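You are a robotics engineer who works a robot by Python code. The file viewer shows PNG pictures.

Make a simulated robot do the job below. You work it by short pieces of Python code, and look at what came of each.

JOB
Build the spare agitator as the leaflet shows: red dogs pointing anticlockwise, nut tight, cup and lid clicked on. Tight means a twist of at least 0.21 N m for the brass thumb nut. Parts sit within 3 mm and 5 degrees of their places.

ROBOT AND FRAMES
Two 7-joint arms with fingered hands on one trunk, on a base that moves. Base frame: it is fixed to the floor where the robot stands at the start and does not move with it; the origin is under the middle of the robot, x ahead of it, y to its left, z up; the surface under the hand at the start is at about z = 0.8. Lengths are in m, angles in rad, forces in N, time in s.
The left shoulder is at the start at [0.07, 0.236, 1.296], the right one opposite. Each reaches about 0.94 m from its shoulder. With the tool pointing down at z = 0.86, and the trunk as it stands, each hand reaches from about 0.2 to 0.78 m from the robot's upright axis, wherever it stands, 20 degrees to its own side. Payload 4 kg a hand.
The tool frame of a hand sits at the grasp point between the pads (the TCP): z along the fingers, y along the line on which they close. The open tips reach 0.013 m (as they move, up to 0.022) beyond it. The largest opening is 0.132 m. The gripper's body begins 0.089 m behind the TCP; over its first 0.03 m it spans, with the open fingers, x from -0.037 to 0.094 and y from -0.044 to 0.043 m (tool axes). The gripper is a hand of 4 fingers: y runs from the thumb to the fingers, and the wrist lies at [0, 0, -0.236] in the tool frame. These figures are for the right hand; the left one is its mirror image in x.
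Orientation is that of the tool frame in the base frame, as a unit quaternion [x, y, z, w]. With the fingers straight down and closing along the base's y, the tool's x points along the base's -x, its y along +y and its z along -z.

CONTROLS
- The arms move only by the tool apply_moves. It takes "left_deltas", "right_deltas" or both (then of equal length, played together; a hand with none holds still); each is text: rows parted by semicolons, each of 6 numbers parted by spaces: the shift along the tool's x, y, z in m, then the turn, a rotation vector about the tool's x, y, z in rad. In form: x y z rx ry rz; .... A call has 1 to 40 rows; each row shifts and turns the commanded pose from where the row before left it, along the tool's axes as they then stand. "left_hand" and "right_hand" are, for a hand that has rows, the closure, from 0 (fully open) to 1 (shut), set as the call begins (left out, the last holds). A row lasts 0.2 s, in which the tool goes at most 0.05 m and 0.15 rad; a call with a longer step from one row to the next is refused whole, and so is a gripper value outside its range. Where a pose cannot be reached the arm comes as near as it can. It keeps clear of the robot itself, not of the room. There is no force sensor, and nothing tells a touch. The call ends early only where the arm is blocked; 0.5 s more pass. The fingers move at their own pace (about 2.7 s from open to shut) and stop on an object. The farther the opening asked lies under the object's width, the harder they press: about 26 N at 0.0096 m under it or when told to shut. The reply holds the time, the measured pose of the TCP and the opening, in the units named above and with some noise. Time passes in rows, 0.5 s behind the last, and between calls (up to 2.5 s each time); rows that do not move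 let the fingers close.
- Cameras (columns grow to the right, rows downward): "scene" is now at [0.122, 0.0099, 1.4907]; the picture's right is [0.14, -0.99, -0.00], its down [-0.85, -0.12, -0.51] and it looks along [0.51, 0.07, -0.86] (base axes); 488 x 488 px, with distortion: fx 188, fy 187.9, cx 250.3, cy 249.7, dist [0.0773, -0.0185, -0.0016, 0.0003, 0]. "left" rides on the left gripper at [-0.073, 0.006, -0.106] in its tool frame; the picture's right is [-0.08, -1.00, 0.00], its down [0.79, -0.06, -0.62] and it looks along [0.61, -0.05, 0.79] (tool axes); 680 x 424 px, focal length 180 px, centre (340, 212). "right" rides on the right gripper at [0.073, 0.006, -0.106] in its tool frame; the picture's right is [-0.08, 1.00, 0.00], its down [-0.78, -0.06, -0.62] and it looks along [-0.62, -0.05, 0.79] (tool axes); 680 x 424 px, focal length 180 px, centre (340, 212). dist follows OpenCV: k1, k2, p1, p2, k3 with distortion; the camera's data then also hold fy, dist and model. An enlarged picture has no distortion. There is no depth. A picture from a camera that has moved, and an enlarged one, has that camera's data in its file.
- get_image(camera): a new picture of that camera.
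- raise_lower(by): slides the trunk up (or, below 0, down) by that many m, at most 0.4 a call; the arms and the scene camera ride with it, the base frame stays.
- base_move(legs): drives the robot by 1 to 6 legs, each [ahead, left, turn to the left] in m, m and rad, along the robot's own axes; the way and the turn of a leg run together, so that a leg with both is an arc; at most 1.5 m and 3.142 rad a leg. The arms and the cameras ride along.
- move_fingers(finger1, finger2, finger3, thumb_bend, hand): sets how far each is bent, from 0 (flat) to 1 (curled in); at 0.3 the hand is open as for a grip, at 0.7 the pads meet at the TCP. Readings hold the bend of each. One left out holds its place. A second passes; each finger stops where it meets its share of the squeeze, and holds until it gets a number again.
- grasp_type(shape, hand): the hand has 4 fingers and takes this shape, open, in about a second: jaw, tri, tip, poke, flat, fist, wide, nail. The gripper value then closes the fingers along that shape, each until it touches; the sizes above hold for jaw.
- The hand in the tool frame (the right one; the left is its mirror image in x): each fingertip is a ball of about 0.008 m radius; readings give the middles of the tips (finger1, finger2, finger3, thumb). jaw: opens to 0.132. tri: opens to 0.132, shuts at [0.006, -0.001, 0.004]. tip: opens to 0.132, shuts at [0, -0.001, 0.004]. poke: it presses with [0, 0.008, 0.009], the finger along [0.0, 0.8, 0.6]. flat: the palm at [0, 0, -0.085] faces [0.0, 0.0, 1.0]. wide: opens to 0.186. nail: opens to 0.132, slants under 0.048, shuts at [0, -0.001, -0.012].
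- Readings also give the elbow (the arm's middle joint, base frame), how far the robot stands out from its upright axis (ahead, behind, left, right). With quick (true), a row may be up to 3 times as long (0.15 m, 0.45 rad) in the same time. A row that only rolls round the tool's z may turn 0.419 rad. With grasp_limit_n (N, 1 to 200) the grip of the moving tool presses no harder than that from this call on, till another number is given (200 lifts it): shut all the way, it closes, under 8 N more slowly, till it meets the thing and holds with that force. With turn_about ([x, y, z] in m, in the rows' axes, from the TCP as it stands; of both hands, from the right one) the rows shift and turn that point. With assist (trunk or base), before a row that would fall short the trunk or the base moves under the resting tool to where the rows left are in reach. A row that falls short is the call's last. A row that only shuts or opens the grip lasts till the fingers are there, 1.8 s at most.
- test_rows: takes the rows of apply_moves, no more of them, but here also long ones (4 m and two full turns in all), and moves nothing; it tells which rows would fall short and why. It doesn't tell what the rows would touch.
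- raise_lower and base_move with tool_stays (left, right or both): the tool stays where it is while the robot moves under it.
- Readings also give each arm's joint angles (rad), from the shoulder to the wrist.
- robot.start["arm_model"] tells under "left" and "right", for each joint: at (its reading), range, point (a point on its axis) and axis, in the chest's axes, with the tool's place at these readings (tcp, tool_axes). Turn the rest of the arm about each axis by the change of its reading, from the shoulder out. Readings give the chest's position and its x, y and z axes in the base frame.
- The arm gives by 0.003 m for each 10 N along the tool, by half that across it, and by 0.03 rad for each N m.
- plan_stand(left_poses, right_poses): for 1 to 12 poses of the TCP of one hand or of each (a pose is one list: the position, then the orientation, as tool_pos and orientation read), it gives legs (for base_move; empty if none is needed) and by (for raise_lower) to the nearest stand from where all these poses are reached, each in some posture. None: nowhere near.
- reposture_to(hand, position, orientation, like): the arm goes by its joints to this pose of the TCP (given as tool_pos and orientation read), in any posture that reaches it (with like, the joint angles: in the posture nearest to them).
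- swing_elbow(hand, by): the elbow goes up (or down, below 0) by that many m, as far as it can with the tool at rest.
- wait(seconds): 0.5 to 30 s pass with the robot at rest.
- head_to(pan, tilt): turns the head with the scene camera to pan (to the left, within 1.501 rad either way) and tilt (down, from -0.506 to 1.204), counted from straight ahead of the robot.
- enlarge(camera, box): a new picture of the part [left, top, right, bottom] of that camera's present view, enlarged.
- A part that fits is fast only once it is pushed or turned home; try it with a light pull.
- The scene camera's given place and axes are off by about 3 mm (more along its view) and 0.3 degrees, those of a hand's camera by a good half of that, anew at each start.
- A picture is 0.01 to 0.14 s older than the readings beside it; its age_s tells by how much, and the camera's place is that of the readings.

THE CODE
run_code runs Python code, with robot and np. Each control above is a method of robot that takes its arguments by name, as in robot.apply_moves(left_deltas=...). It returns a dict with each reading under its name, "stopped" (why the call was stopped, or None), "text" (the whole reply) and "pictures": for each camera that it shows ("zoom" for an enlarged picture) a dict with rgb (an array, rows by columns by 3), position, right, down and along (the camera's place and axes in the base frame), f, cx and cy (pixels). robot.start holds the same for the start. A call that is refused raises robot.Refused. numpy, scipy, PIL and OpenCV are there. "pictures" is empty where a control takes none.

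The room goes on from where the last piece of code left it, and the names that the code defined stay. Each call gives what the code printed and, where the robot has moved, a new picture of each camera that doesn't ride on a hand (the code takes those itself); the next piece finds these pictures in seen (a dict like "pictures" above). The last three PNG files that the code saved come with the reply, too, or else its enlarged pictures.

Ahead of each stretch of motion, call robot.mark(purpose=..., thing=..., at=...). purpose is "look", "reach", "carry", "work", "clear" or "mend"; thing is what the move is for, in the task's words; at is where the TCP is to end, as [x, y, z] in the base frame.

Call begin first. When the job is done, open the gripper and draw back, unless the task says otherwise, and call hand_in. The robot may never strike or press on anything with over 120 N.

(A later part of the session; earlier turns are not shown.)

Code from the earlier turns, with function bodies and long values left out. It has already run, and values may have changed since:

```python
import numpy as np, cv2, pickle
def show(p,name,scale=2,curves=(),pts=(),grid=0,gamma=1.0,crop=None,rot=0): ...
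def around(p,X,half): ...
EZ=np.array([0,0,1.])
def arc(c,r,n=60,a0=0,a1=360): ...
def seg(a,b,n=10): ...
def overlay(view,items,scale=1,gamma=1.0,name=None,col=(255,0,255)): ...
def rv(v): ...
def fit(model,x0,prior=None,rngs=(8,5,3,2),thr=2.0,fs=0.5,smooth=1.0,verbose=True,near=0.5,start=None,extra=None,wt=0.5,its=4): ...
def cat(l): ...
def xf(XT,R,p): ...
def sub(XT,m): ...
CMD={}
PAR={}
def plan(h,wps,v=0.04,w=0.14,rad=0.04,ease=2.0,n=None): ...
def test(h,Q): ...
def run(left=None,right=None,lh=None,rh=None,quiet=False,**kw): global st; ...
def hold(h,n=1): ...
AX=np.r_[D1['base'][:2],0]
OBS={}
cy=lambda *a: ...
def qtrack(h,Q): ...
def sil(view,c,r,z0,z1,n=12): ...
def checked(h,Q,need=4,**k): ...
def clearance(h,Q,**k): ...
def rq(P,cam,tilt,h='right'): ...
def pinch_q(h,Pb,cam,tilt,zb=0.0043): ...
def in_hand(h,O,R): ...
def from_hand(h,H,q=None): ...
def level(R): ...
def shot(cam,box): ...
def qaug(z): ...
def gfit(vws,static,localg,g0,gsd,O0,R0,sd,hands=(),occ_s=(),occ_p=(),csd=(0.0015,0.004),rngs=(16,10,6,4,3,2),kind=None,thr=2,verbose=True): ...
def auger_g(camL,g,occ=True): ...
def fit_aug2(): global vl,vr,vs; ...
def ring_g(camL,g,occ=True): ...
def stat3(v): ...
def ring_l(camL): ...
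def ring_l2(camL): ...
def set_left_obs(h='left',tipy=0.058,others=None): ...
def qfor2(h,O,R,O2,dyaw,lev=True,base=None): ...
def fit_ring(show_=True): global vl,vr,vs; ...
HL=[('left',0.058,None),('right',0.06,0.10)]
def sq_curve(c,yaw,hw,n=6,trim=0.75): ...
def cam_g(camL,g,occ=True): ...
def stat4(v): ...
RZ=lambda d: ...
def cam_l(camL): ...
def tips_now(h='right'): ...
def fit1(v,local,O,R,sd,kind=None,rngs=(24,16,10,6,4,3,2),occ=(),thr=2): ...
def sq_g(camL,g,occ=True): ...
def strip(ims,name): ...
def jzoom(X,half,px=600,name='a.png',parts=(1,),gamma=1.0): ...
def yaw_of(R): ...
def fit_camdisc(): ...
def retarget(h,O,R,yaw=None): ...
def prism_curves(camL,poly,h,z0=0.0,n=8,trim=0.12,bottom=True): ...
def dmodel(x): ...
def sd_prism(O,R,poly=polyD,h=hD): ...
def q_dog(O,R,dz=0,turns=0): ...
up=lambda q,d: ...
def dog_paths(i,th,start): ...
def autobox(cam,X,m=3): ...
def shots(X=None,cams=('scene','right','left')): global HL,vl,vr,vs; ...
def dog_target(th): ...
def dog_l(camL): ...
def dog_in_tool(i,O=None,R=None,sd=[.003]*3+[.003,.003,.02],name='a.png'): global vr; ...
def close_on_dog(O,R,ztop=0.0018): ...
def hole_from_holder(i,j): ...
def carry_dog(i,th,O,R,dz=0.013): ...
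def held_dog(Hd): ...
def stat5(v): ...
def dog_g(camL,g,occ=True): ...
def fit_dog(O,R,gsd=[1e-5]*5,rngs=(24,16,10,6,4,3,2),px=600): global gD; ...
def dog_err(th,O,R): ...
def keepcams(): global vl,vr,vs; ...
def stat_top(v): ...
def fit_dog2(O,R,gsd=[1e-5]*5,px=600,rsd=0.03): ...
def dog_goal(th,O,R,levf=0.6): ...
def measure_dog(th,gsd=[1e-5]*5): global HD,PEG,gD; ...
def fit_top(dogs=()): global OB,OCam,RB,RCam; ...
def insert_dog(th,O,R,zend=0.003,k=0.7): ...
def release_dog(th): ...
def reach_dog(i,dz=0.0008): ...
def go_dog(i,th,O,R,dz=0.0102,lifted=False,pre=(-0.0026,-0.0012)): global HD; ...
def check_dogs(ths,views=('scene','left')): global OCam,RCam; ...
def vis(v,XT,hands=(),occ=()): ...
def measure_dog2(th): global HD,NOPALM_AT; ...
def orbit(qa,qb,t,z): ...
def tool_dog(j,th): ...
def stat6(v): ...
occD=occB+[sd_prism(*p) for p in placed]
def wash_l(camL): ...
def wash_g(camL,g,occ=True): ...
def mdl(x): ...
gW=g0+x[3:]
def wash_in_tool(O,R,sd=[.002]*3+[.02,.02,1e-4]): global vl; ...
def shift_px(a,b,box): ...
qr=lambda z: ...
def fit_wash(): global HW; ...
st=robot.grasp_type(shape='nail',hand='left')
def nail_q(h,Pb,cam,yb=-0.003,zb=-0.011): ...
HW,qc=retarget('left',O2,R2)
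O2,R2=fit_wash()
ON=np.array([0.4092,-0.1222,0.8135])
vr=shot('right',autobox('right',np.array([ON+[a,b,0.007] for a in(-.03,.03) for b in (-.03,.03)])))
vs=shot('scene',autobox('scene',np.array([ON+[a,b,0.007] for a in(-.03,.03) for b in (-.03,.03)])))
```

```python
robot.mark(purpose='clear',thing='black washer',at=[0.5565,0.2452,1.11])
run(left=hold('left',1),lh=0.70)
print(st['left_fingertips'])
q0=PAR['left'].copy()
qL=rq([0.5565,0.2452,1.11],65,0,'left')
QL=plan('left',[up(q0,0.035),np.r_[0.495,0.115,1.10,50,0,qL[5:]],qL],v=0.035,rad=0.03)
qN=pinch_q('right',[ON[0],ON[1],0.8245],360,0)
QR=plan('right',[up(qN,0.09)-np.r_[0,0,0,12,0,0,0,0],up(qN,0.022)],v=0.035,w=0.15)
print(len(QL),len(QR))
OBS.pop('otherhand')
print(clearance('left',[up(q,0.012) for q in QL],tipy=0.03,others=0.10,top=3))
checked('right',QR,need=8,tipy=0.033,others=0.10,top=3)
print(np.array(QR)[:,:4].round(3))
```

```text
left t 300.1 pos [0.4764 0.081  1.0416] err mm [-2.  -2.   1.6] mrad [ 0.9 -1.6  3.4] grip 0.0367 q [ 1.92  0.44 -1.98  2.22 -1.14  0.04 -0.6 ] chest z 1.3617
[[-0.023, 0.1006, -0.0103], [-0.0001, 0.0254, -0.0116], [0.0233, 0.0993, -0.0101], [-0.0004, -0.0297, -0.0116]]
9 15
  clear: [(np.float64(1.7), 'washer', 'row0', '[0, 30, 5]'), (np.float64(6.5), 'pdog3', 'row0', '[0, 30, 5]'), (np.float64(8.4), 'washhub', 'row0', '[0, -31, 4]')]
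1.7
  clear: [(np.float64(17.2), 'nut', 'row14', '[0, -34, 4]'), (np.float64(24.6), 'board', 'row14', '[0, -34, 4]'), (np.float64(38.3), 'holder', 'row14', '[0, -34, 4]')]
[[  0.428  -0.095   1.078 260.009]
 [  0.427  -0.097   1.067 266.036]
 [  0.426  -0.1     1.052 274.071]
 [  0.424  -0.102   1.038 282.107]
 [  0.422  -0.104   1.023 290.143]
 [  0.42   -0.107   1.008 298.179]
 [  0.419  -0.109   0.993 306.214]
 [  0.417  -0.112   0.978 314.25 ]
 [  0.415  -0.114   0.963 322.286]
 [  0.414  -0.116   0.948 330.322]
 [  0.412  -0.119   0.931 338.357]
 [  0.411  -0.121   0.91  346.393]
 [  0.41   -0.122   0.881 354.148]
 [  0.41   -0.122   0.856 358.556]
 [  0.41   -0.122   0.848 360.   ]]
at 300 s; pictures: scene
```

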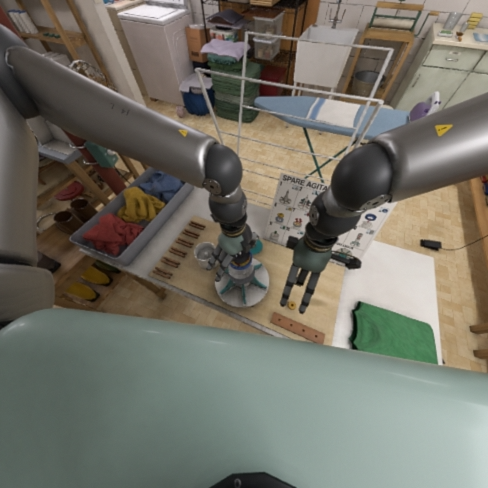

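```python
robot.mark(purpose='reach',thing='brass thumb nut',at=[float(ON[0]),float(ON[1]),0.829])
QL=plan('left',[up(q0,0.035),np.r_[0.495,0.115,1.10,50,0,qL[5:]],qL],v=0.035,rad=0.03,n=len(QR))
print(len(QL),np.array(QL)[:5,:4].round(4))
run(left=QL,right=QR,rh=0.65)
print(st['right_fingertips'])
def nut_g(camL,g,occ=True):
    ro,ri,h,rh=g; nd=np.arctan2(camL[1],camL[0]); l=[]
    V=[np.array([(ro if k%2==0 else ri)*np.cos(k*np.pi/12),(ro if k%2==0 else ri)*np.sin(k*np.pi/12),0]) for k in range(25)]
    for k in range(24):
        a,b=V[k],V[k+1]; a,b=a+(b-a)*0.15,b-(b-a)*0.15
        l.append(seg(a+EZ*h,b+EZ*h,3))
        if np.cos((k+0.5)*np.pi/12-nd)>0.35: l.append(seg(a,b,3))
    l.append(arc([0,0,h],rh,24))
    XT=cat(l); return XT,np.ones(len(XT[0]),bool)
gN=np.array([0.0157,0.0145,0.0144,0.0045]); RN=RZ(15)
vr=shot('right',[270,130,410,260]); show(vr,'b.png',1)
overlay(vr,[xf(nut_g((vr['position']-ON)@RN,gN)[0],RN,ON)],scale=1).save('a.png')
```

```text
15 [[ 0.4784  0.083   1.0442 46.    ]
 [ 0.4787  0.0838  1.0568 46.0919]
 [ 0.4809  0.088   1.0729 46.6179]
 [ 0.4857  0.0972  1.0859 47.7762]
 [ 0.4924  0.1102  1.0943 49.3715]]
left t 304.2 pos [0.5558 0.2446 1.1081] err mm [-2.1 -1.2  0.8] mrad [ 3.2  0.9 -1.1] grip 0.0401 q [ 2.15  0.78 -2.15  2.03 -1.26  0.29 -0.83] chest z 1.3617
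right t 304.2 pos [ 0.408  -0.1216  0.8515] err mm [-2.1  0.3  3.6] mrad [-3.2  2.9  3.1] grip 0.0452 q [ 1.48  0.42 -2.22  2.1  -0.99 -0.4  -1.55] chest z 1.3617
[[0.0227, 0.1032, -0.0127], [0.0011, 0.0316, 0.0054], [-0.0229, 0.1038, -0.0121], [-0.0002, -0.0337, 0.0036]]
at 304 s; pictures: scene, b.png, a.png
```

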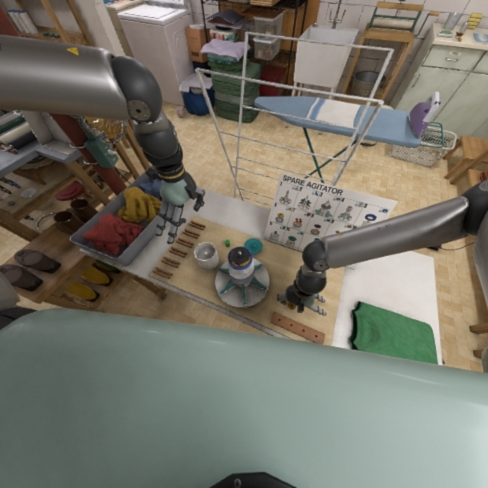

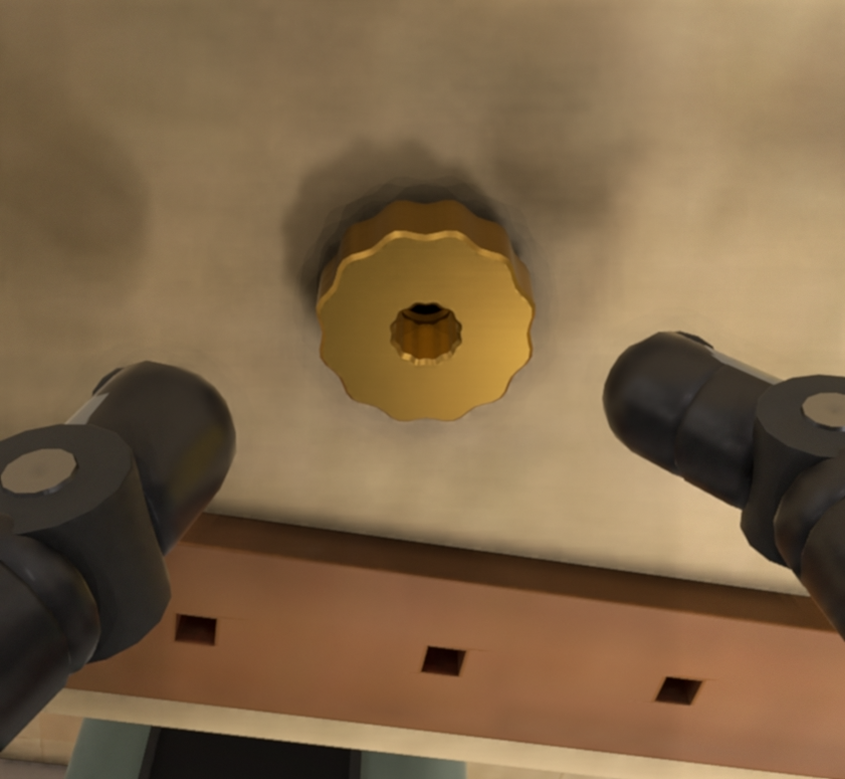

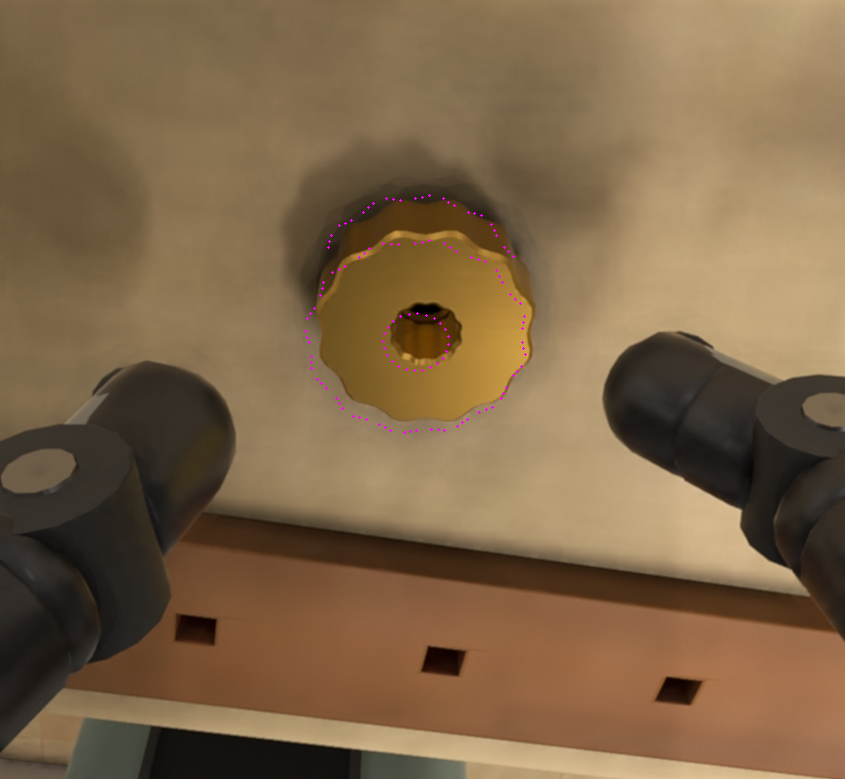

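```python
def nut_g(camL,g,occ=True):
    ro,ri,h,rh=g; nd=np.arctan2(camL[1],camL[0])
    def ring(th,z,dr=0):
        f=lambda t:np.c_[((ro+ri)/2+dr+(ro-ri)/2*np.cos(12*t))*np.cos(t),((ro+ri)/2+dr+(ro-ri)/2*np.cos(12*t))*np.sin(t),np.full(len(t),z)]
        X=f(th); T=f(th+1e-4)-X; return X,T/np.linalg.norm(T,axis=1)[:,None]
    th=np.radians(np.arange(0,360,3.75)); c=np.cos(th-nd)
    l=[ring(th[c<0.1],h,-0.0002),ring(th[c>0.3],h-0.0003,-0.0003),ring(th[c>0.45],0.0004),arc([0,0,h],rh,24)]
    XT=cat(l); return XT,np.ones(len(XT[0]),bool)
a=arc([0,0,0],1,4); print(type(a),len(a),a[1])
def fitg1(v,localg,g0,gsd,O,R,sd,rngs=(14,10,6,4,3,2),thr=1.2):
    cl=(v['position']-O)@R; m=vis(v,xf(localg(cl,g0)[0],R,O),[tips_now(v['cam'])],())
    def model(x): return [(v,xf(sub(localg(cl,g0+x[6:])[0],m),rv(x[3:6])@R,O+x[:3]))]
    x=fit(model,np.zeros(6+len(g0)),np.r_[sd,gsd],rngs=rngs,thr=thr,smooth=1.2); fit1.m=model(x)[0][1]
    print((x*1000).round(2),(fit.sd*1000).round(2)); return O+x[:3],rv(x[3:6])@R,g0+x[6:]
O,R,g=fitg1(vr,nut_g,np.array([0.0157,0.0145,0.012,0.0047]),[.001,.001,.003,.001],ON+[0,-0.001,0],RN,[.003,.003,.0003,.002,.002,.1])
print(O,yaw_of(R),g,in_hand('right',O,R)[0])
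overlay(vr,[fit1.m],scale=1.5).save('a.png')
vl=shot('left',autobox('left',np.array([ON+[a,b,0.007] for a in(-.05,.05) for b in (-.05,.05)]))); show(vl,'b.png',3,rot=180)
```

```text
<class 'tuple'> 2 [[-0.7071  0.7071  0.    ]
 [-0.7071 -0.7071  0.    ]
 [ 0.7071 -0.7071  0.    ]
 [ 0.7071  0.7071  0.    ]]
  n 99 of 148 med|e| 0.09 inl 0.99
[ -1.    -0.32   0.01  -0.12   0.17 -72.16   0.29   0.55  -2.12  -0.28] [0.17 0.03 0.3  1.91 1.91 4.54 0.05 0.05 0.12 0.05]
[ 0.4082 -0.1235  0.8135] 10.865708049105846 [0.016  0.015  0.0099 0.0044] [-0.001   0.0013  0.0373]
at 304 s; pictures: a.png
```

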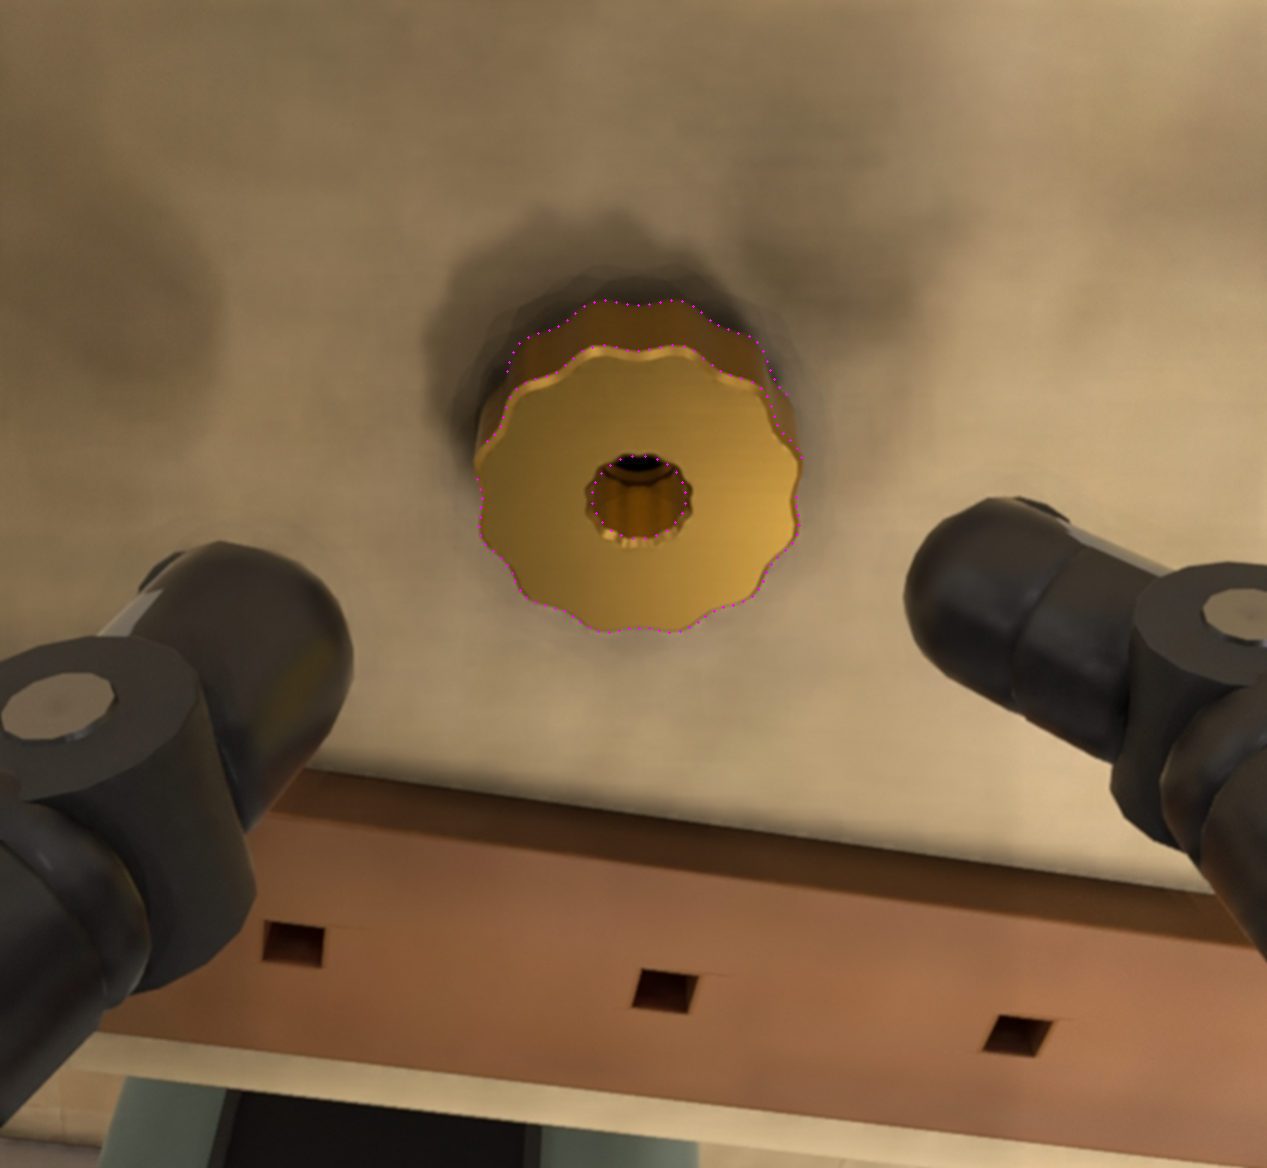

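```python
XN=np.array([ON+[a,b,0.007] for a in(-.03,.03) for b in (-.03,.03)])
print(autobox('left',XN),autobox('scene',XN))
vs=shot('scene',autobox('scene',XN)); vl=shot('left',autobox('left',XN))
O1,R1,g1=fitg1(vr,nut_g,np.array([0.0155,0.0146,0.0096,0.0044]),[.001,.001,.003,.001],O+[0.0022,0,0.0043],R,[.003,.003,.0001,.002,.002,.1])
print(O1,g1)
ims=[]
for v in (vs,vl):
    L=xf(nut_g((v['position']-O1)@R1,g1)[0],R1,O1)
    ims.append(overlay(v,[L],scale=700/v['rgb'].shape[1]))
strip(ims,'c.png')
```

```text
[322, 239, 351, 260] [280, 292, 302, 316]
  n 100 of 147 med|e| 0.09 inl 0.99
[ 0.1  -0.17 -0.   -0.09  0.11  0.43  0.01  0.    0.   -0.11] [0.08 0.03 0.1  1.91 1.91 4.53 0.04 0.04 0.11 0.05]
[ 0.4105 -0.1237  0.8178] [0.0155 0.0146 0.0096 0.0043]
at 304 s; pictures: c.png
```

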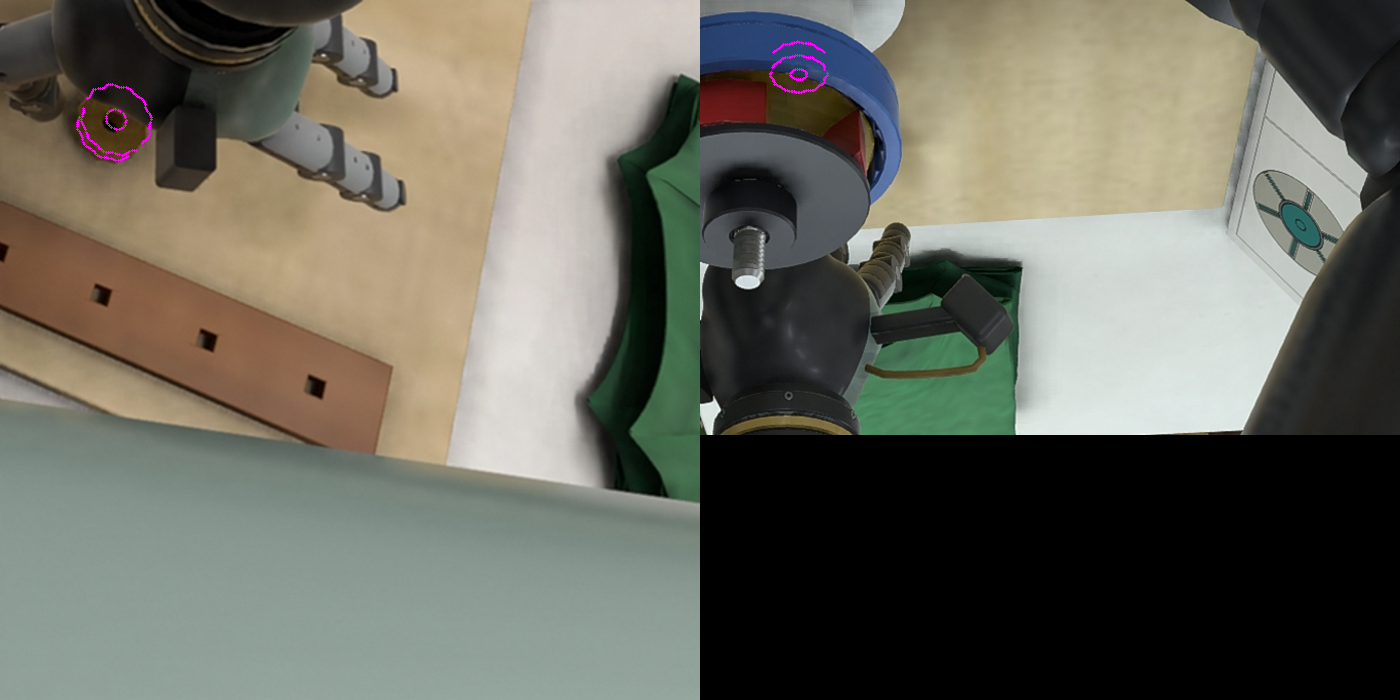

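```python
gN=g1.copy(); vr_h=vr
Hn=in_hand('right',O1,R1); print(Hn[0])
Rt=CMD['right'][1]; q0=PAR['right'].copy()
d=Rt@np.array([Hn[0][0]-0.0004,Hn[0][1]+0.0005,0])
qa=q0.copy(); qa[:2]+=d[:2]; qa[3]=356
qb=(q0+qa*2)/3
run(right=[up(qb,-0.007),up(qa,-0.016),up(qa,-0.021)])
print(st['right_fingertips'])
def nut_l(camL): return nut_g(camL,gN)[0]
def nut_in_tool(O,R,sd=[.002]*3+[.02,.02,.05],name='a.png'):
    global vr
    vr=shot('right',[280,140,400,260]); O,R=fit1(vr,nut_l,O,R,sd,thr=1.2,rngs=(14,10,6,4,3,2)); Hn=in_hand('right',O,R)
    print('nut in tool',(Hn[0]*1000).round(2),'up',Hn[1][:,2].round(3),'yaw',round(yaw_of(R),1),'world',O); overlay(vr,[fit1.m],scale=1.2,gamma=0.7).save(name); return O,R
O,R=nut_in_tool(O1,R1,sd=[.002]*3+[.005,.005,.05])
```

```text
[0.0013 0.0015 0.033 ]
right t 305.1 pos [ 0.4094 -0.1242  0.8288] err mm [-1.6 -0.4  1.9] mrad [-3.3 -1.   0.9] grip 0.0452 q [ 1.43  0.42 -2.23  2.05 -0.96 -0.43 -1.53] chest z 1.3617
[[0.0227, 0.1032, -0.0127], [0.0011, 0.0316, 0.0054], [-0.0229, 0.1038, -0.0121], [-0.0002, -0.0337, 0.0036]]
  n 106 of 148 med|e| 0.13 inl 0.99
  d mm [-0.52 -0.75 -0.09] mrad [-0.1 -0.9  2.3]
nut in tool [-0.09  0.25 12.08] up [-0.001 -0.    -1.   ] yaw 11.0 world [ 0.41   -0.1244  0.8177]
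at 305 s; pictures: scene, a.png
```

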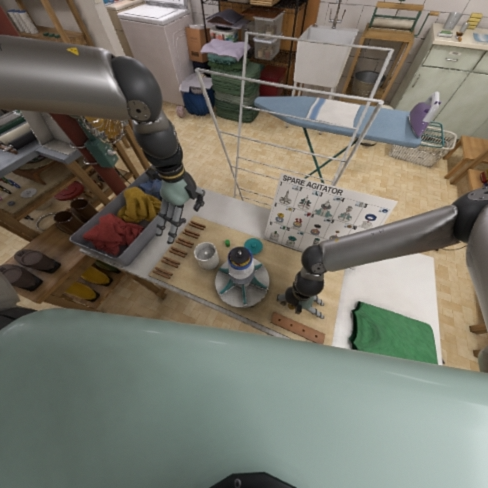

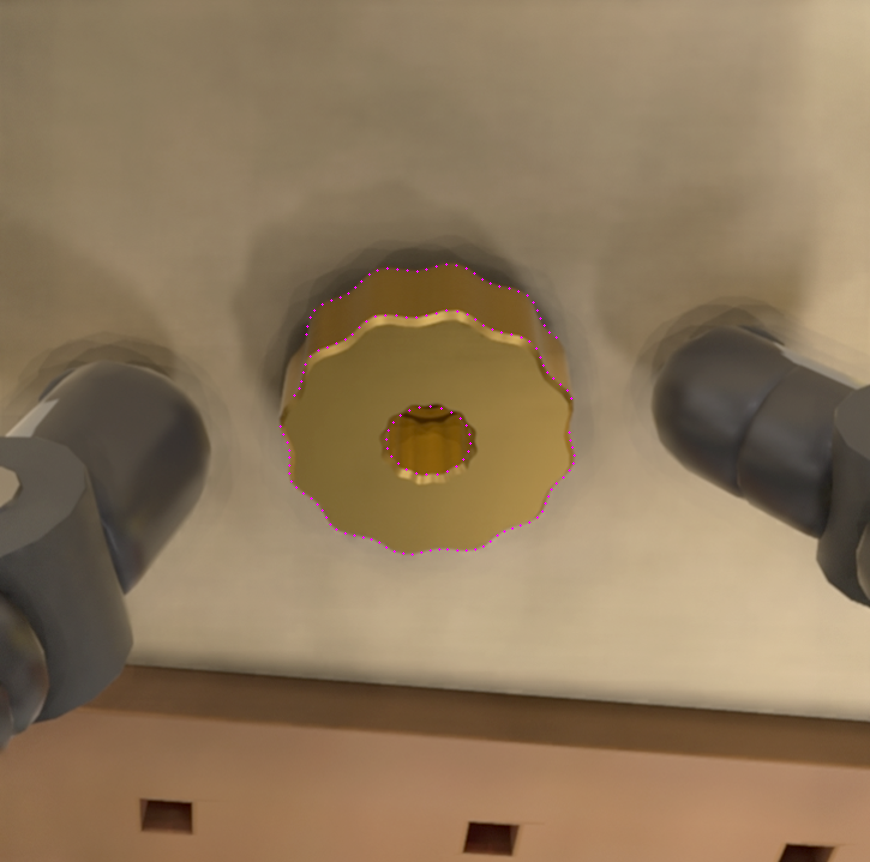

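```python
q0=PAR['right'].copy()
run(right=[up(q0,-0.0012)])
run(right=hold('right',1),rh=1.0,grasp_limit_n=8)
print(st['right_fingertips'],st['right_bend'])
O,R=nut_in_tool(O,R,sd=[.002]*3+[.02,.02,.05])
```

```text
right t 305.6 pos [ 0.4085 -0.1237  0.8265] err mm [-2.5  0.1  0.8] mrad [-3.3 -1.   0.9] grip 0.0452 q [ 1.43  0.42 -2.24  2.04 -0.96 -0.44 -1.54] chest z 1.3617
right t 307.3 pos [ 0.4084 -0.1237  0.8263] err mm [-2.6  0.1  0.6] mrad [-3.3 -1.   0.9] grip 0.0268 q [ 1.43  0.42 -2.24  2.04 -0.96 -0.44 -1.54] chest z 1.3617
[[0.0234, 0.0926, -0.0049], [-0.0007, 0.019, 0.0053], [-0.0236, 0.0928, -0.0039], [0.0004, -0.0232, 0.0033]] [0.11, 0.63, 0.1, 0.61]
  n 88 of 136 med|e| 0.10 inl 0.98
  d mm [-0.15  0.38  1.05] mrad [ 6.4  1.3 -4.3]
nut in tool [-0.27 -0.11  9.83] up [ 0.001  0.006 -1.   ] yaw 10.8 world [ 0.4098 -0.1241  0.8188]
at 307 s; pictures: scene, a.png
```

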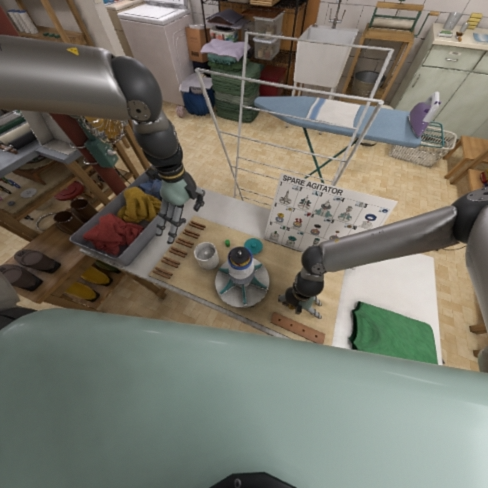

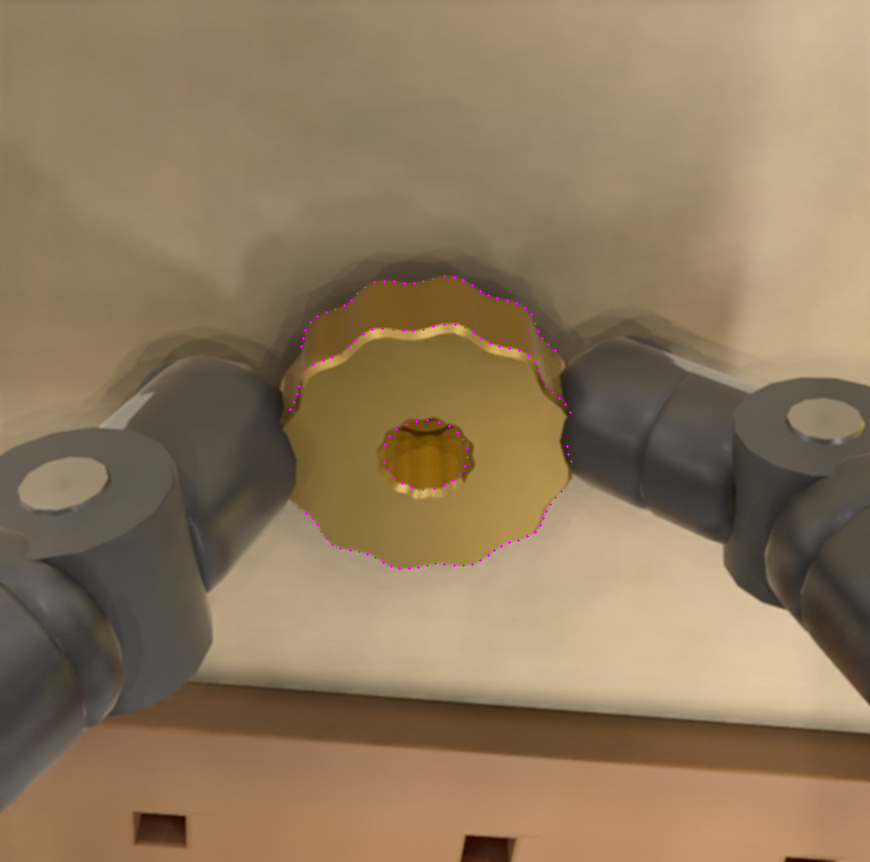

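```python
HN=in_hand('right',O,R)
robot.mark(purpose='carry',thing='brass thumb nut',at=[float(AX[0]),float(AX[1]),1.083])
q0=PAR['right'].copy()
run(right=[up(q0,z) for z in (0.004,0.012,0.022,0.030)])
print(st['right_fingertips'])
O,R=nut_in_tool(*from_hand('right',HN),sd=[.002]*3+[.05,.05,.05]); HN=in_hand('right',O,R)
OBS.pop('nut',None); set_left_obs('left',0.03,0.10)
for cam in (440,450,456):
    qT=qfor2('right',O,R,[AX[0],AX[1],1.0767],cam-356); 
    qa=qT.copy(); qa[:4]=[0.425,-0.085,1.04,356+(cam-356)*0.55]; qb=qT.copy(); qb[:4]=[0.47,0.05,1.115,cam-4]
    Q=plan('right',[qa,qb,up(qT,0.006),qT],v=0.028,w=0.14,ease=3)
    tr=qtrack('right',Q); print(cam,len(Q),tr[-1].round(2),qT.round(4))
    Qs=[np.r_[qT[:3],c,qT[4:]] for c in np.arange(cam,120,-8)]
    print(qtrack('right',list(Q)+Qs)[-1].round(2))
print(clearance('right',Q,tipy=0.021,others=0.078,top=4)); print(clearance('right',[up(q,-0.02) for q in Qs],tipy=0.021,others=0.104,top=4))
print(test('right',Q))
```

```text
right t 308.6 pos [ 0.408  -0.123   0.8581] err mm [-3.   0.8  2.4] mrad [-1.4 -3.1  0.9] grip 0.0267 q [ 1.49  0.44 -2.2   2.12 -1.02 -0.4  -1.47] chest z 1.3617
[[0.0226, 0.0765, 0.0033], [-0.0007, 0.019, 0.0053], [-0.0235, 0.079, 0.003], [0.0004, -0.0232, 0.0033]]
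  n 94 of 139 med|e| 0.14 inl 1.00
  d mm [-0.18  0.11 -0.15] mrad [8.4 3.9 0.6]
nut in tool [-0.45 -0.21  9.98] up [ 0.006  0.014 -1.   ] yaw 10.8 world [ 0.4096 -0.1239  0.8486]
440 17 [ 2.09 -0.08 -1.98  1.84 -1.    0.37 -2.61  0.  ] [  0.4799   0.0837   1.0838 440.       0.       0.0059  -0.016   -0.0051]
[ 1.93 -0.03 -1.82  1.81 -1.23  0.27  2.76  0.  ]
450 17 [ 2.11 -0.09 -2.    1.85 -0.96  0.38 -2.77  0.  ] [  0.4797   0.0837   1.0838 450.       0.       0.0086  -0.0147  -0.0051]
[ 1.92 -0.03 -1.81  1.81 -1.24  0.26  2.86  0.  ]
456 17 [ 2.13 -0.09 -2.02  1.85 -0.93  0.39 -2.86  0.  ] [  0.4796   0.0836   1.0838 456.       0.       0.0101  -0.0138  -0.0051]
[ 1.93 -0.03 -1.82  1.81 -1.23  0.27  2.76  0.  ]
  clear: [(np.float64(13.5), 'stud', 'row16', '[0, 21, 5]'), (np.float64(20.1), 'washhub', 'row16', '[0, 21, 5]'), (np.float64(26.9), 'washer', 'row16', '[0, -22, 4]'), (np.float64(30.3), 'pdog3', 'row16', '[0, -22, 4]')]
13.5
  clear: [(np.float64(1.9), 'washhub', 'row29', '[0, -22, 4]'), (np.float64(6.9), 'stud', 'row28', '[0, -22, 4]'), (np.float64(6.9), 'washer', 'row40', '[0, -22, 4]'), (np.float64(10.3), 'pdog2', 'row38', '[0, -22, 4]')]
1.9
every row is in reach
right fingertips at the last pose, as now bent (base frame): [[0.552, 0.114, 1.083], [0.498, 0.086, 1.081], [0.559, 0.069, 1.083], [0.455, 0.081, 1.082]]
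at 309 s; pictures: scene, a.png
```

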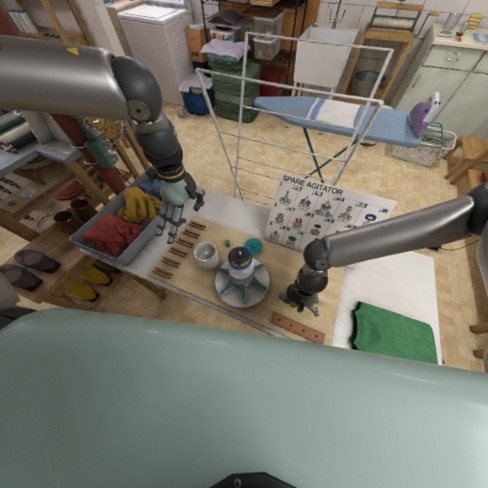

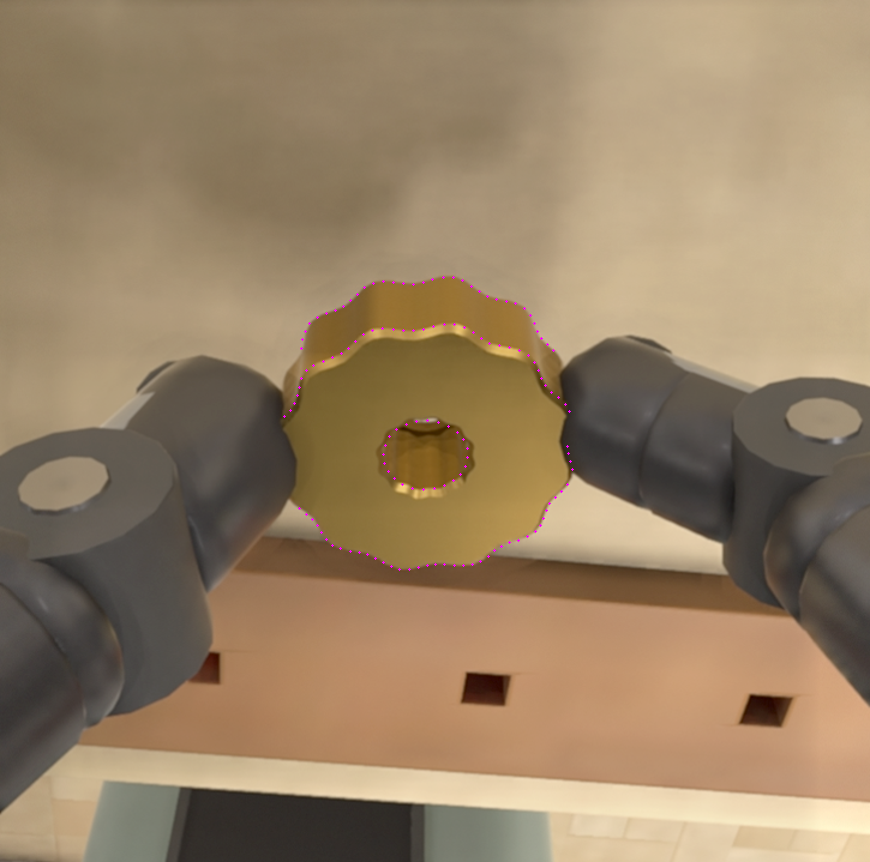

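```python
qT=rq([AX[0],AX[1],1.0767+0.010],450,0,'right')
qa=qT.copy(); qa[:4]=[0.425,-0.085,1.04,408]; qb=qT.copy(); qb[:4]=[0.47,0.05,1.115,446]
Q=plan('right',[qa,qb,up(qT,0.006),qT],v=0.028,w=0.14,ease=3)
oth=[k for k in OBS if k!='otherhand']
print(clearance('right',list(Q)+[up(q,-0.015) for q in Qs],tipy=0.021,others=0.104,skip=oth,top=2))
checked('right',Q,need=8,tipy=0.021,others=0.078,top=4)
run(right=Q)
print(st['right_fingertips'])
XA2=np.array([[AX[0]+a,AX[1]+b,z] for a in(-.05,.05) for b in (-.05,.05) for z in (1.02,1.09)])
shots(XA2)
O,R=from_hand('right',HN)
ims=[]
for v in (vs,vl,vr):
    c=around(v,np.r_[AX[:2],1.07],0.04); im=overlay(c,[xf(nut_l((v['position']-O)@R),R,O),arc([AX[0],AX[1],1.0672],0.004,16)],scale=620/c['rgb'].shape[1],gamma=0.8); ims.append(im if v is vs else im.rotate(180))
strip(ims,'a.png')
```

```text
clear: [(np.float64(39.0), 'otherhand', 'row20.5', '[84, 6, -118]')]
39.0
  clear: [(np.float64(14.1), 'stud', 'row16', '[0, -22, 4]'), (np.float64(19.9), 'washhub', 'row16', '[0, -22, 4]'), (np.float64(27.2), 'washer', 'row16', '[0, -22, 4]'), (np.float64(30.6), 'pdog3', 'row16', '[0, -22, 4]')]
right t 313.0 pos [0.4797 0.0821 1.0855] err mm [-1.2 -0.7  1.7] mrad [-2.   0.   2.3] grip 0.0267 q [ 2.01 -0.04 -1.88  1.84 -1.14  0.33 -2.82] chest z 1.361
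[[0.0226, 0.0765, 0.0033], [-0.0007, 0.019, 0.0053], [-0.0232, 0.0775, 0.0033], [0.0004, -0.0232, 0.0033]]
at 313 s; pictures: scene, a.png
```

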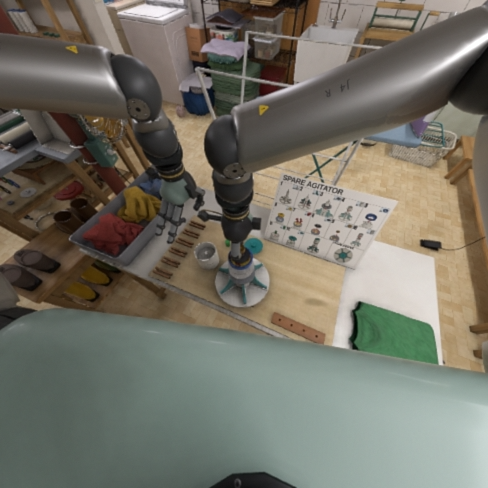

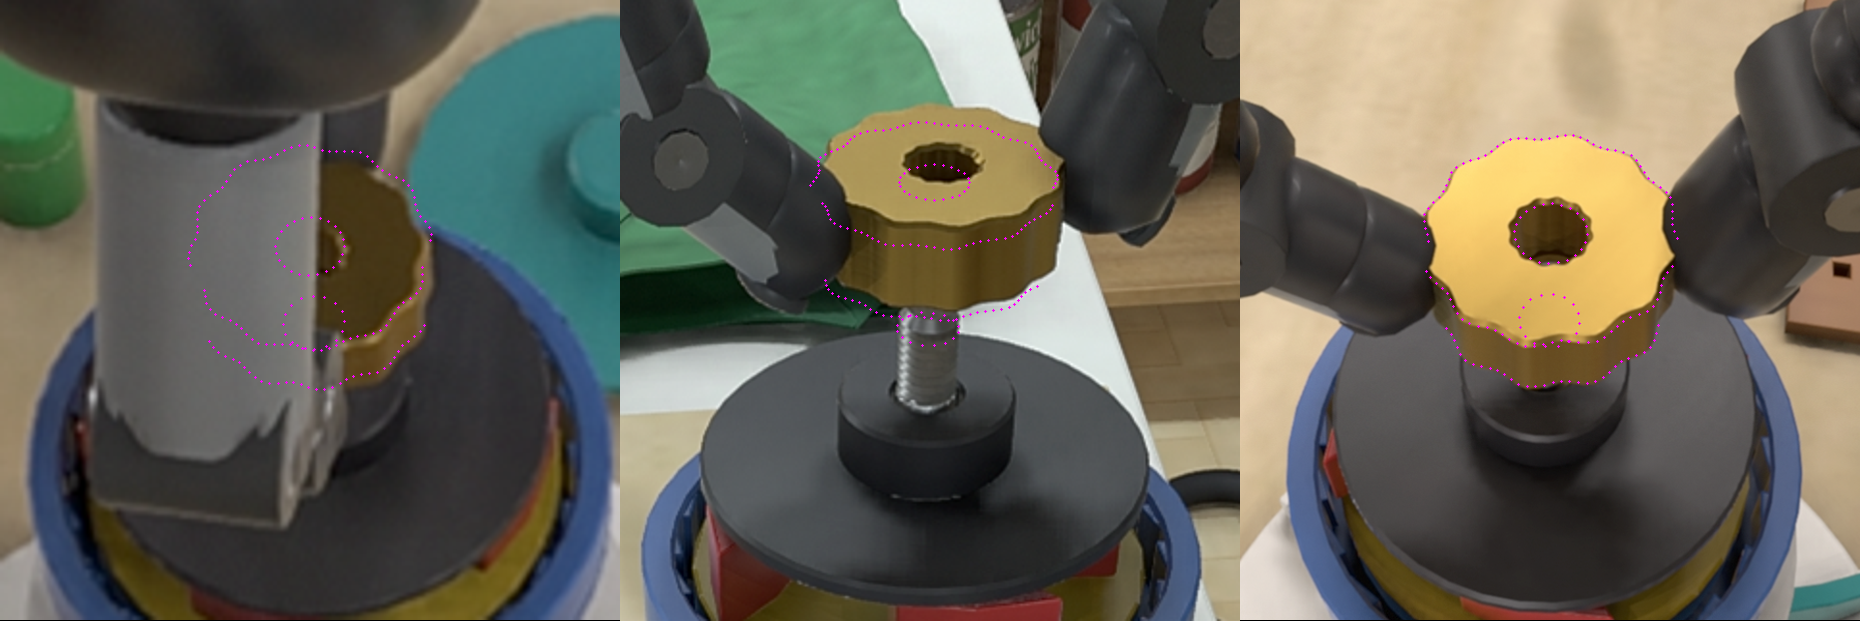

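```python
nutocc=lambda O:cy(O[:2],0.0155,O[2]-0.001,O[2]+0.010)
OWs,RWs,gWs=gfit([vs,vr,vl],stat4,wash_g,gW,[3e-4,1e-4,3e-4,1e-4,1e-4],np.r_[AX[:2],1.0435],np.eye(3),[.002]*3+[.01,.01,1e-4],hands=HL,occ_s=occD+[cy(AX[:2],0.031,1.043,1.046),cy(AX[:2],0.012,1.043,1.055),nutocc(O)],occ_p=[OBS['stud'],nutocc(O)],rngs=(24,16,10,6,4,3,2),thr=1.5); keepcams()
print(((OWs-AX)*1000).round(2),RWs[:,2]); jzoom(OWs,0.045,620,parts=(0,1),gamma=0.7,name='b.png')
def stat7(v):
    L,m=wash_g((v['position']-OWs)@RWs,gWs)
    return cat([stat4(v),xf(sub(L,m),RWs,OWs),sil(v,AX,0.004,1.056,1.065,10)])
occW=occD+[cy(AX[:2],0.0305,1.043,1.0445)]
def fit_nut(O=None,R=None,ysd=0.05,zoom=True):
    shots(XA2)
    if O is None: O,R=from_hand('right',HN)
    O2,R2,_=gfit([vs,vr,vl],stat7,nut_g,gN,[1e-5]*4,O,R,[.003]*3+[.04,.04,ysd],hands=HL,occ_s=occW+[nutocc(O)],occ_p=[],rngs=(24,16,10,6,4,3,2),thr=1.5); keepcams()
    print('nut',((O2-AX)*1000).round(2),R2[:,2].round(3),'yaw',round(yaw_of(R2),1))
    if zoom: jzoom(O2,0.035,620,parts=(0,1),gamma=0.7)
    return O2,R2
O2,R2=fit_nut()
```

```text
n 793 of 1399 med|e| 0.17 inl 0.96
  part d mm [-0.   -0.05  0.72] mrad [-7.8  3.8 -0. ] sd [0.04 0.08 0.12 3.73 2.2  0.1 ]
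  cam scene [ 0.3 -0.7 -0.8 -0.6  0.1 -0. ]
  cam right [-1.  -0.3 -0.4 -0.4  2.1  4.7]
  cam left [-0.2 -0.6  0.   5.5  3.   2.5]
  g mm [ 1.53 30.97 10.85 11.87  5.1 ] sd [0.16 0.04 0.11 0.04 0.09]
[  -0.     -0.05 1044.22] [0.0038 0.0078 1.    ]
  n 945 of 1784 med|e| 0.18 inl 0.96
  part d mm [-0.72  1.16  0.75] mrad [ 16.1   5.8 -12.1] sd [0.07 0.09 0.1  3.22 4.85 5.93]
  cam scene [ 0.3 -0.8 -0.8 -0.8  0.1 -0.3]
  cam right [-1.  -0.3 -0.4 -0.4  2.2  4.6]
  cam left [-0.1 -0.8  0.1  4.7  2.6  1.8]
  g mm [15.51 14.6   9.6   4.29] sd [0.01 0.01 0.01 0.01]
nut [  -0.93    0.71 1077.47] [ 0.02  -0.011  1.   ] yaw 104.1
at 313 s; pictures: b.png, a.png
```

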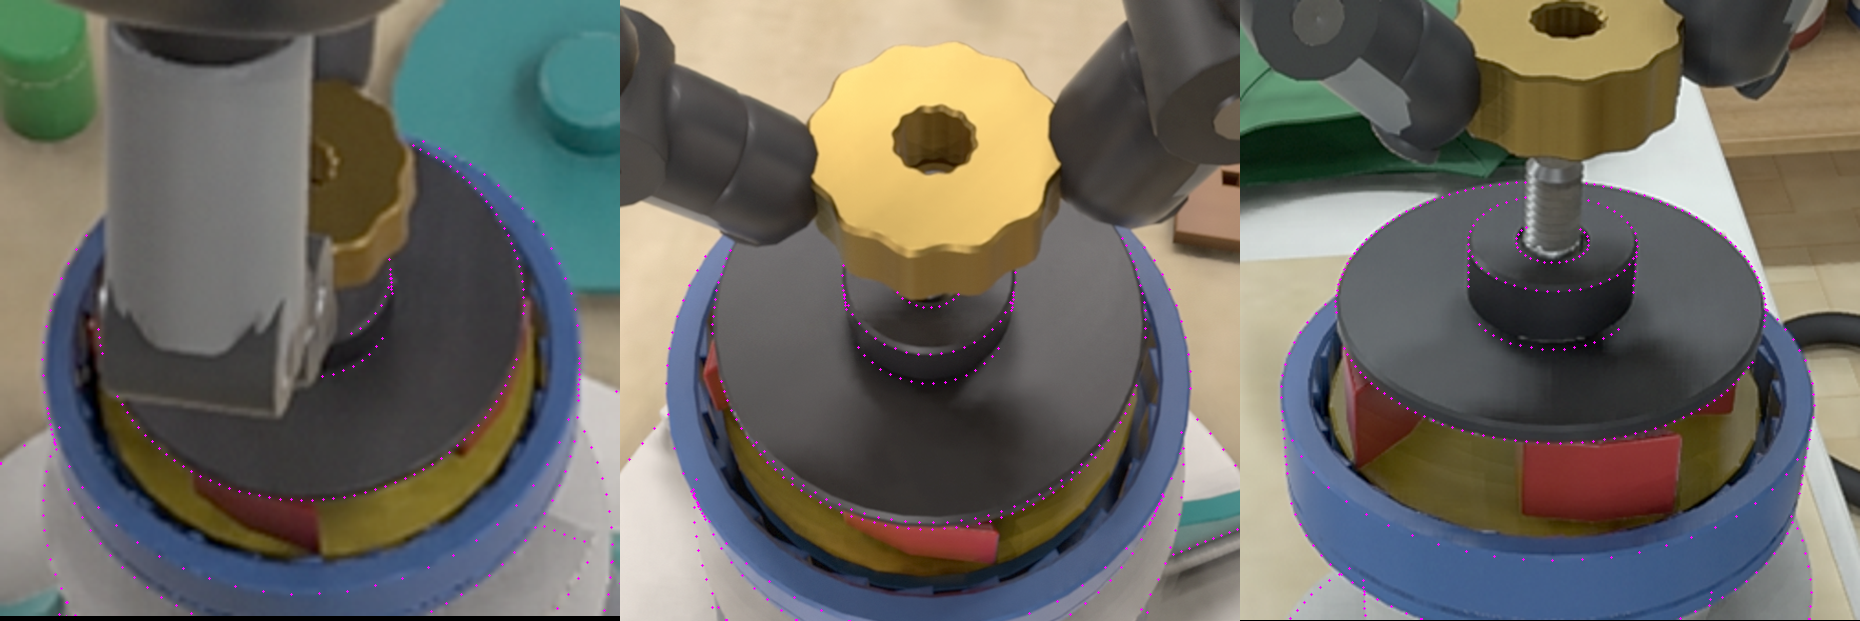

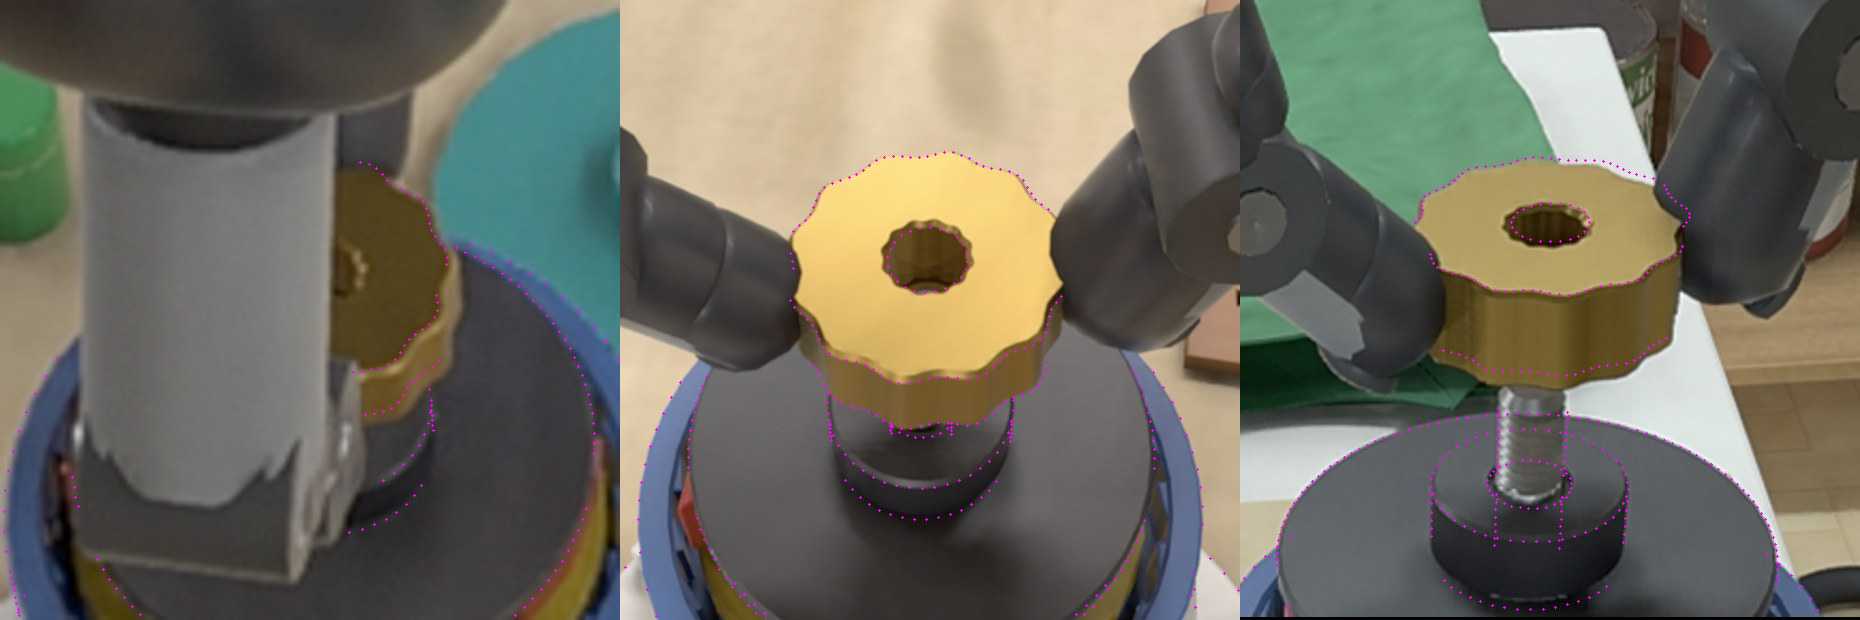

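```python
def stat7(v):
    L,m=wash_g((v['position']-OWs)@RWs,gWs); S=stat4(v)
    S=sub(S,np.linalg.norm(S[0][:,:2]-AX[:2],axis=1)>0.006)
    return cat([S,xf(sub(L,m),RWs,OWs),sil(v,AX,0.004,1.0565,1.065,10)])
def nut_g(camL,g,occ=True):
    ro,ri,h,rh=g; nd=np.arctan2(camL[1],camL[0])
    def ring(th,z,dr=0):
        f=lambda t:np.c_[((ro+ri)/2+dr+(ro-ri)/2*np.cos(12*t))*np.cos(t),((ro+ri)/2+dr+(ro-ri)/2*np.cos(12*t))*np.sin(t),np.full(len(t),z)]
        X=f(th); T=f(th+1e-4)-X; return X,T/np.linalg.norm(T,axis=1)[:,None]
    th=np.radians(np.arange(0,360,3.75)); c=np.cos(th-nd)
    l=[ring(th[c<0.1],h,-0.0002),ring(th[c>0.3],h-0.0003,-0.0002),ring(th[c>0.45],0.0003),arc([0,0,h],rh,16,np.degrees(nd)-70,np.degrees(nd)+70)]
    XT=cat(l); return XT,np.ones(len(XT[0]),bool)
g0=np.array([0.0155,0.0146,0.011,0.0048])
O3,R3,g3=gfit([vs,vr,vl],stat7,nut_g,g0,[4e-4,4e-4,1e-3,5e-4],O2-[0,0,0.001],level(R2),[.003]*3+[.04,.04,.05],hands=HL,occ_s=occW+[nutocc(O)],occ_p=[],rngs=(16,10,6,4,3,2),thr=1.2); keepcams()
print(((O3-AX)*1000).round(2),R3[:,2].round(3),yaw_of(R3)); print(in_hand('right',O3,R3)[0]); jzoom(O3,0.025,620,parts=(0,1),gamma=0.7)
```

```text
n 1032 of 1754 med|e| 0.16 inl 0.97
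  part d mm [ 0.08 -0.88 -1.15] mrad [2.6 7.3 9.1] sd [0.05 0.09 0.11 3.65 3.44 5.51]
  cam scene [ 0.2 -0.1  0.1 -0.2 -0.3 -0.2]
  cam right [-0.  -0.  -0.  -0.1 -0.1  0.1]
  cam left [-0.2  0.5 -0.2  1.9  0.9  0.9]
  g mm [14.99 14.12 11.28  4.98] sd [0.04 0.04 0.07 0.06]
[  -0.85   -0.17 1075.31] [ 0.007 -0.003  1.   ] 104.6434845521664
[-0.0002 -0.0009  0.0114]
at 313 s; pictures: a.png
```

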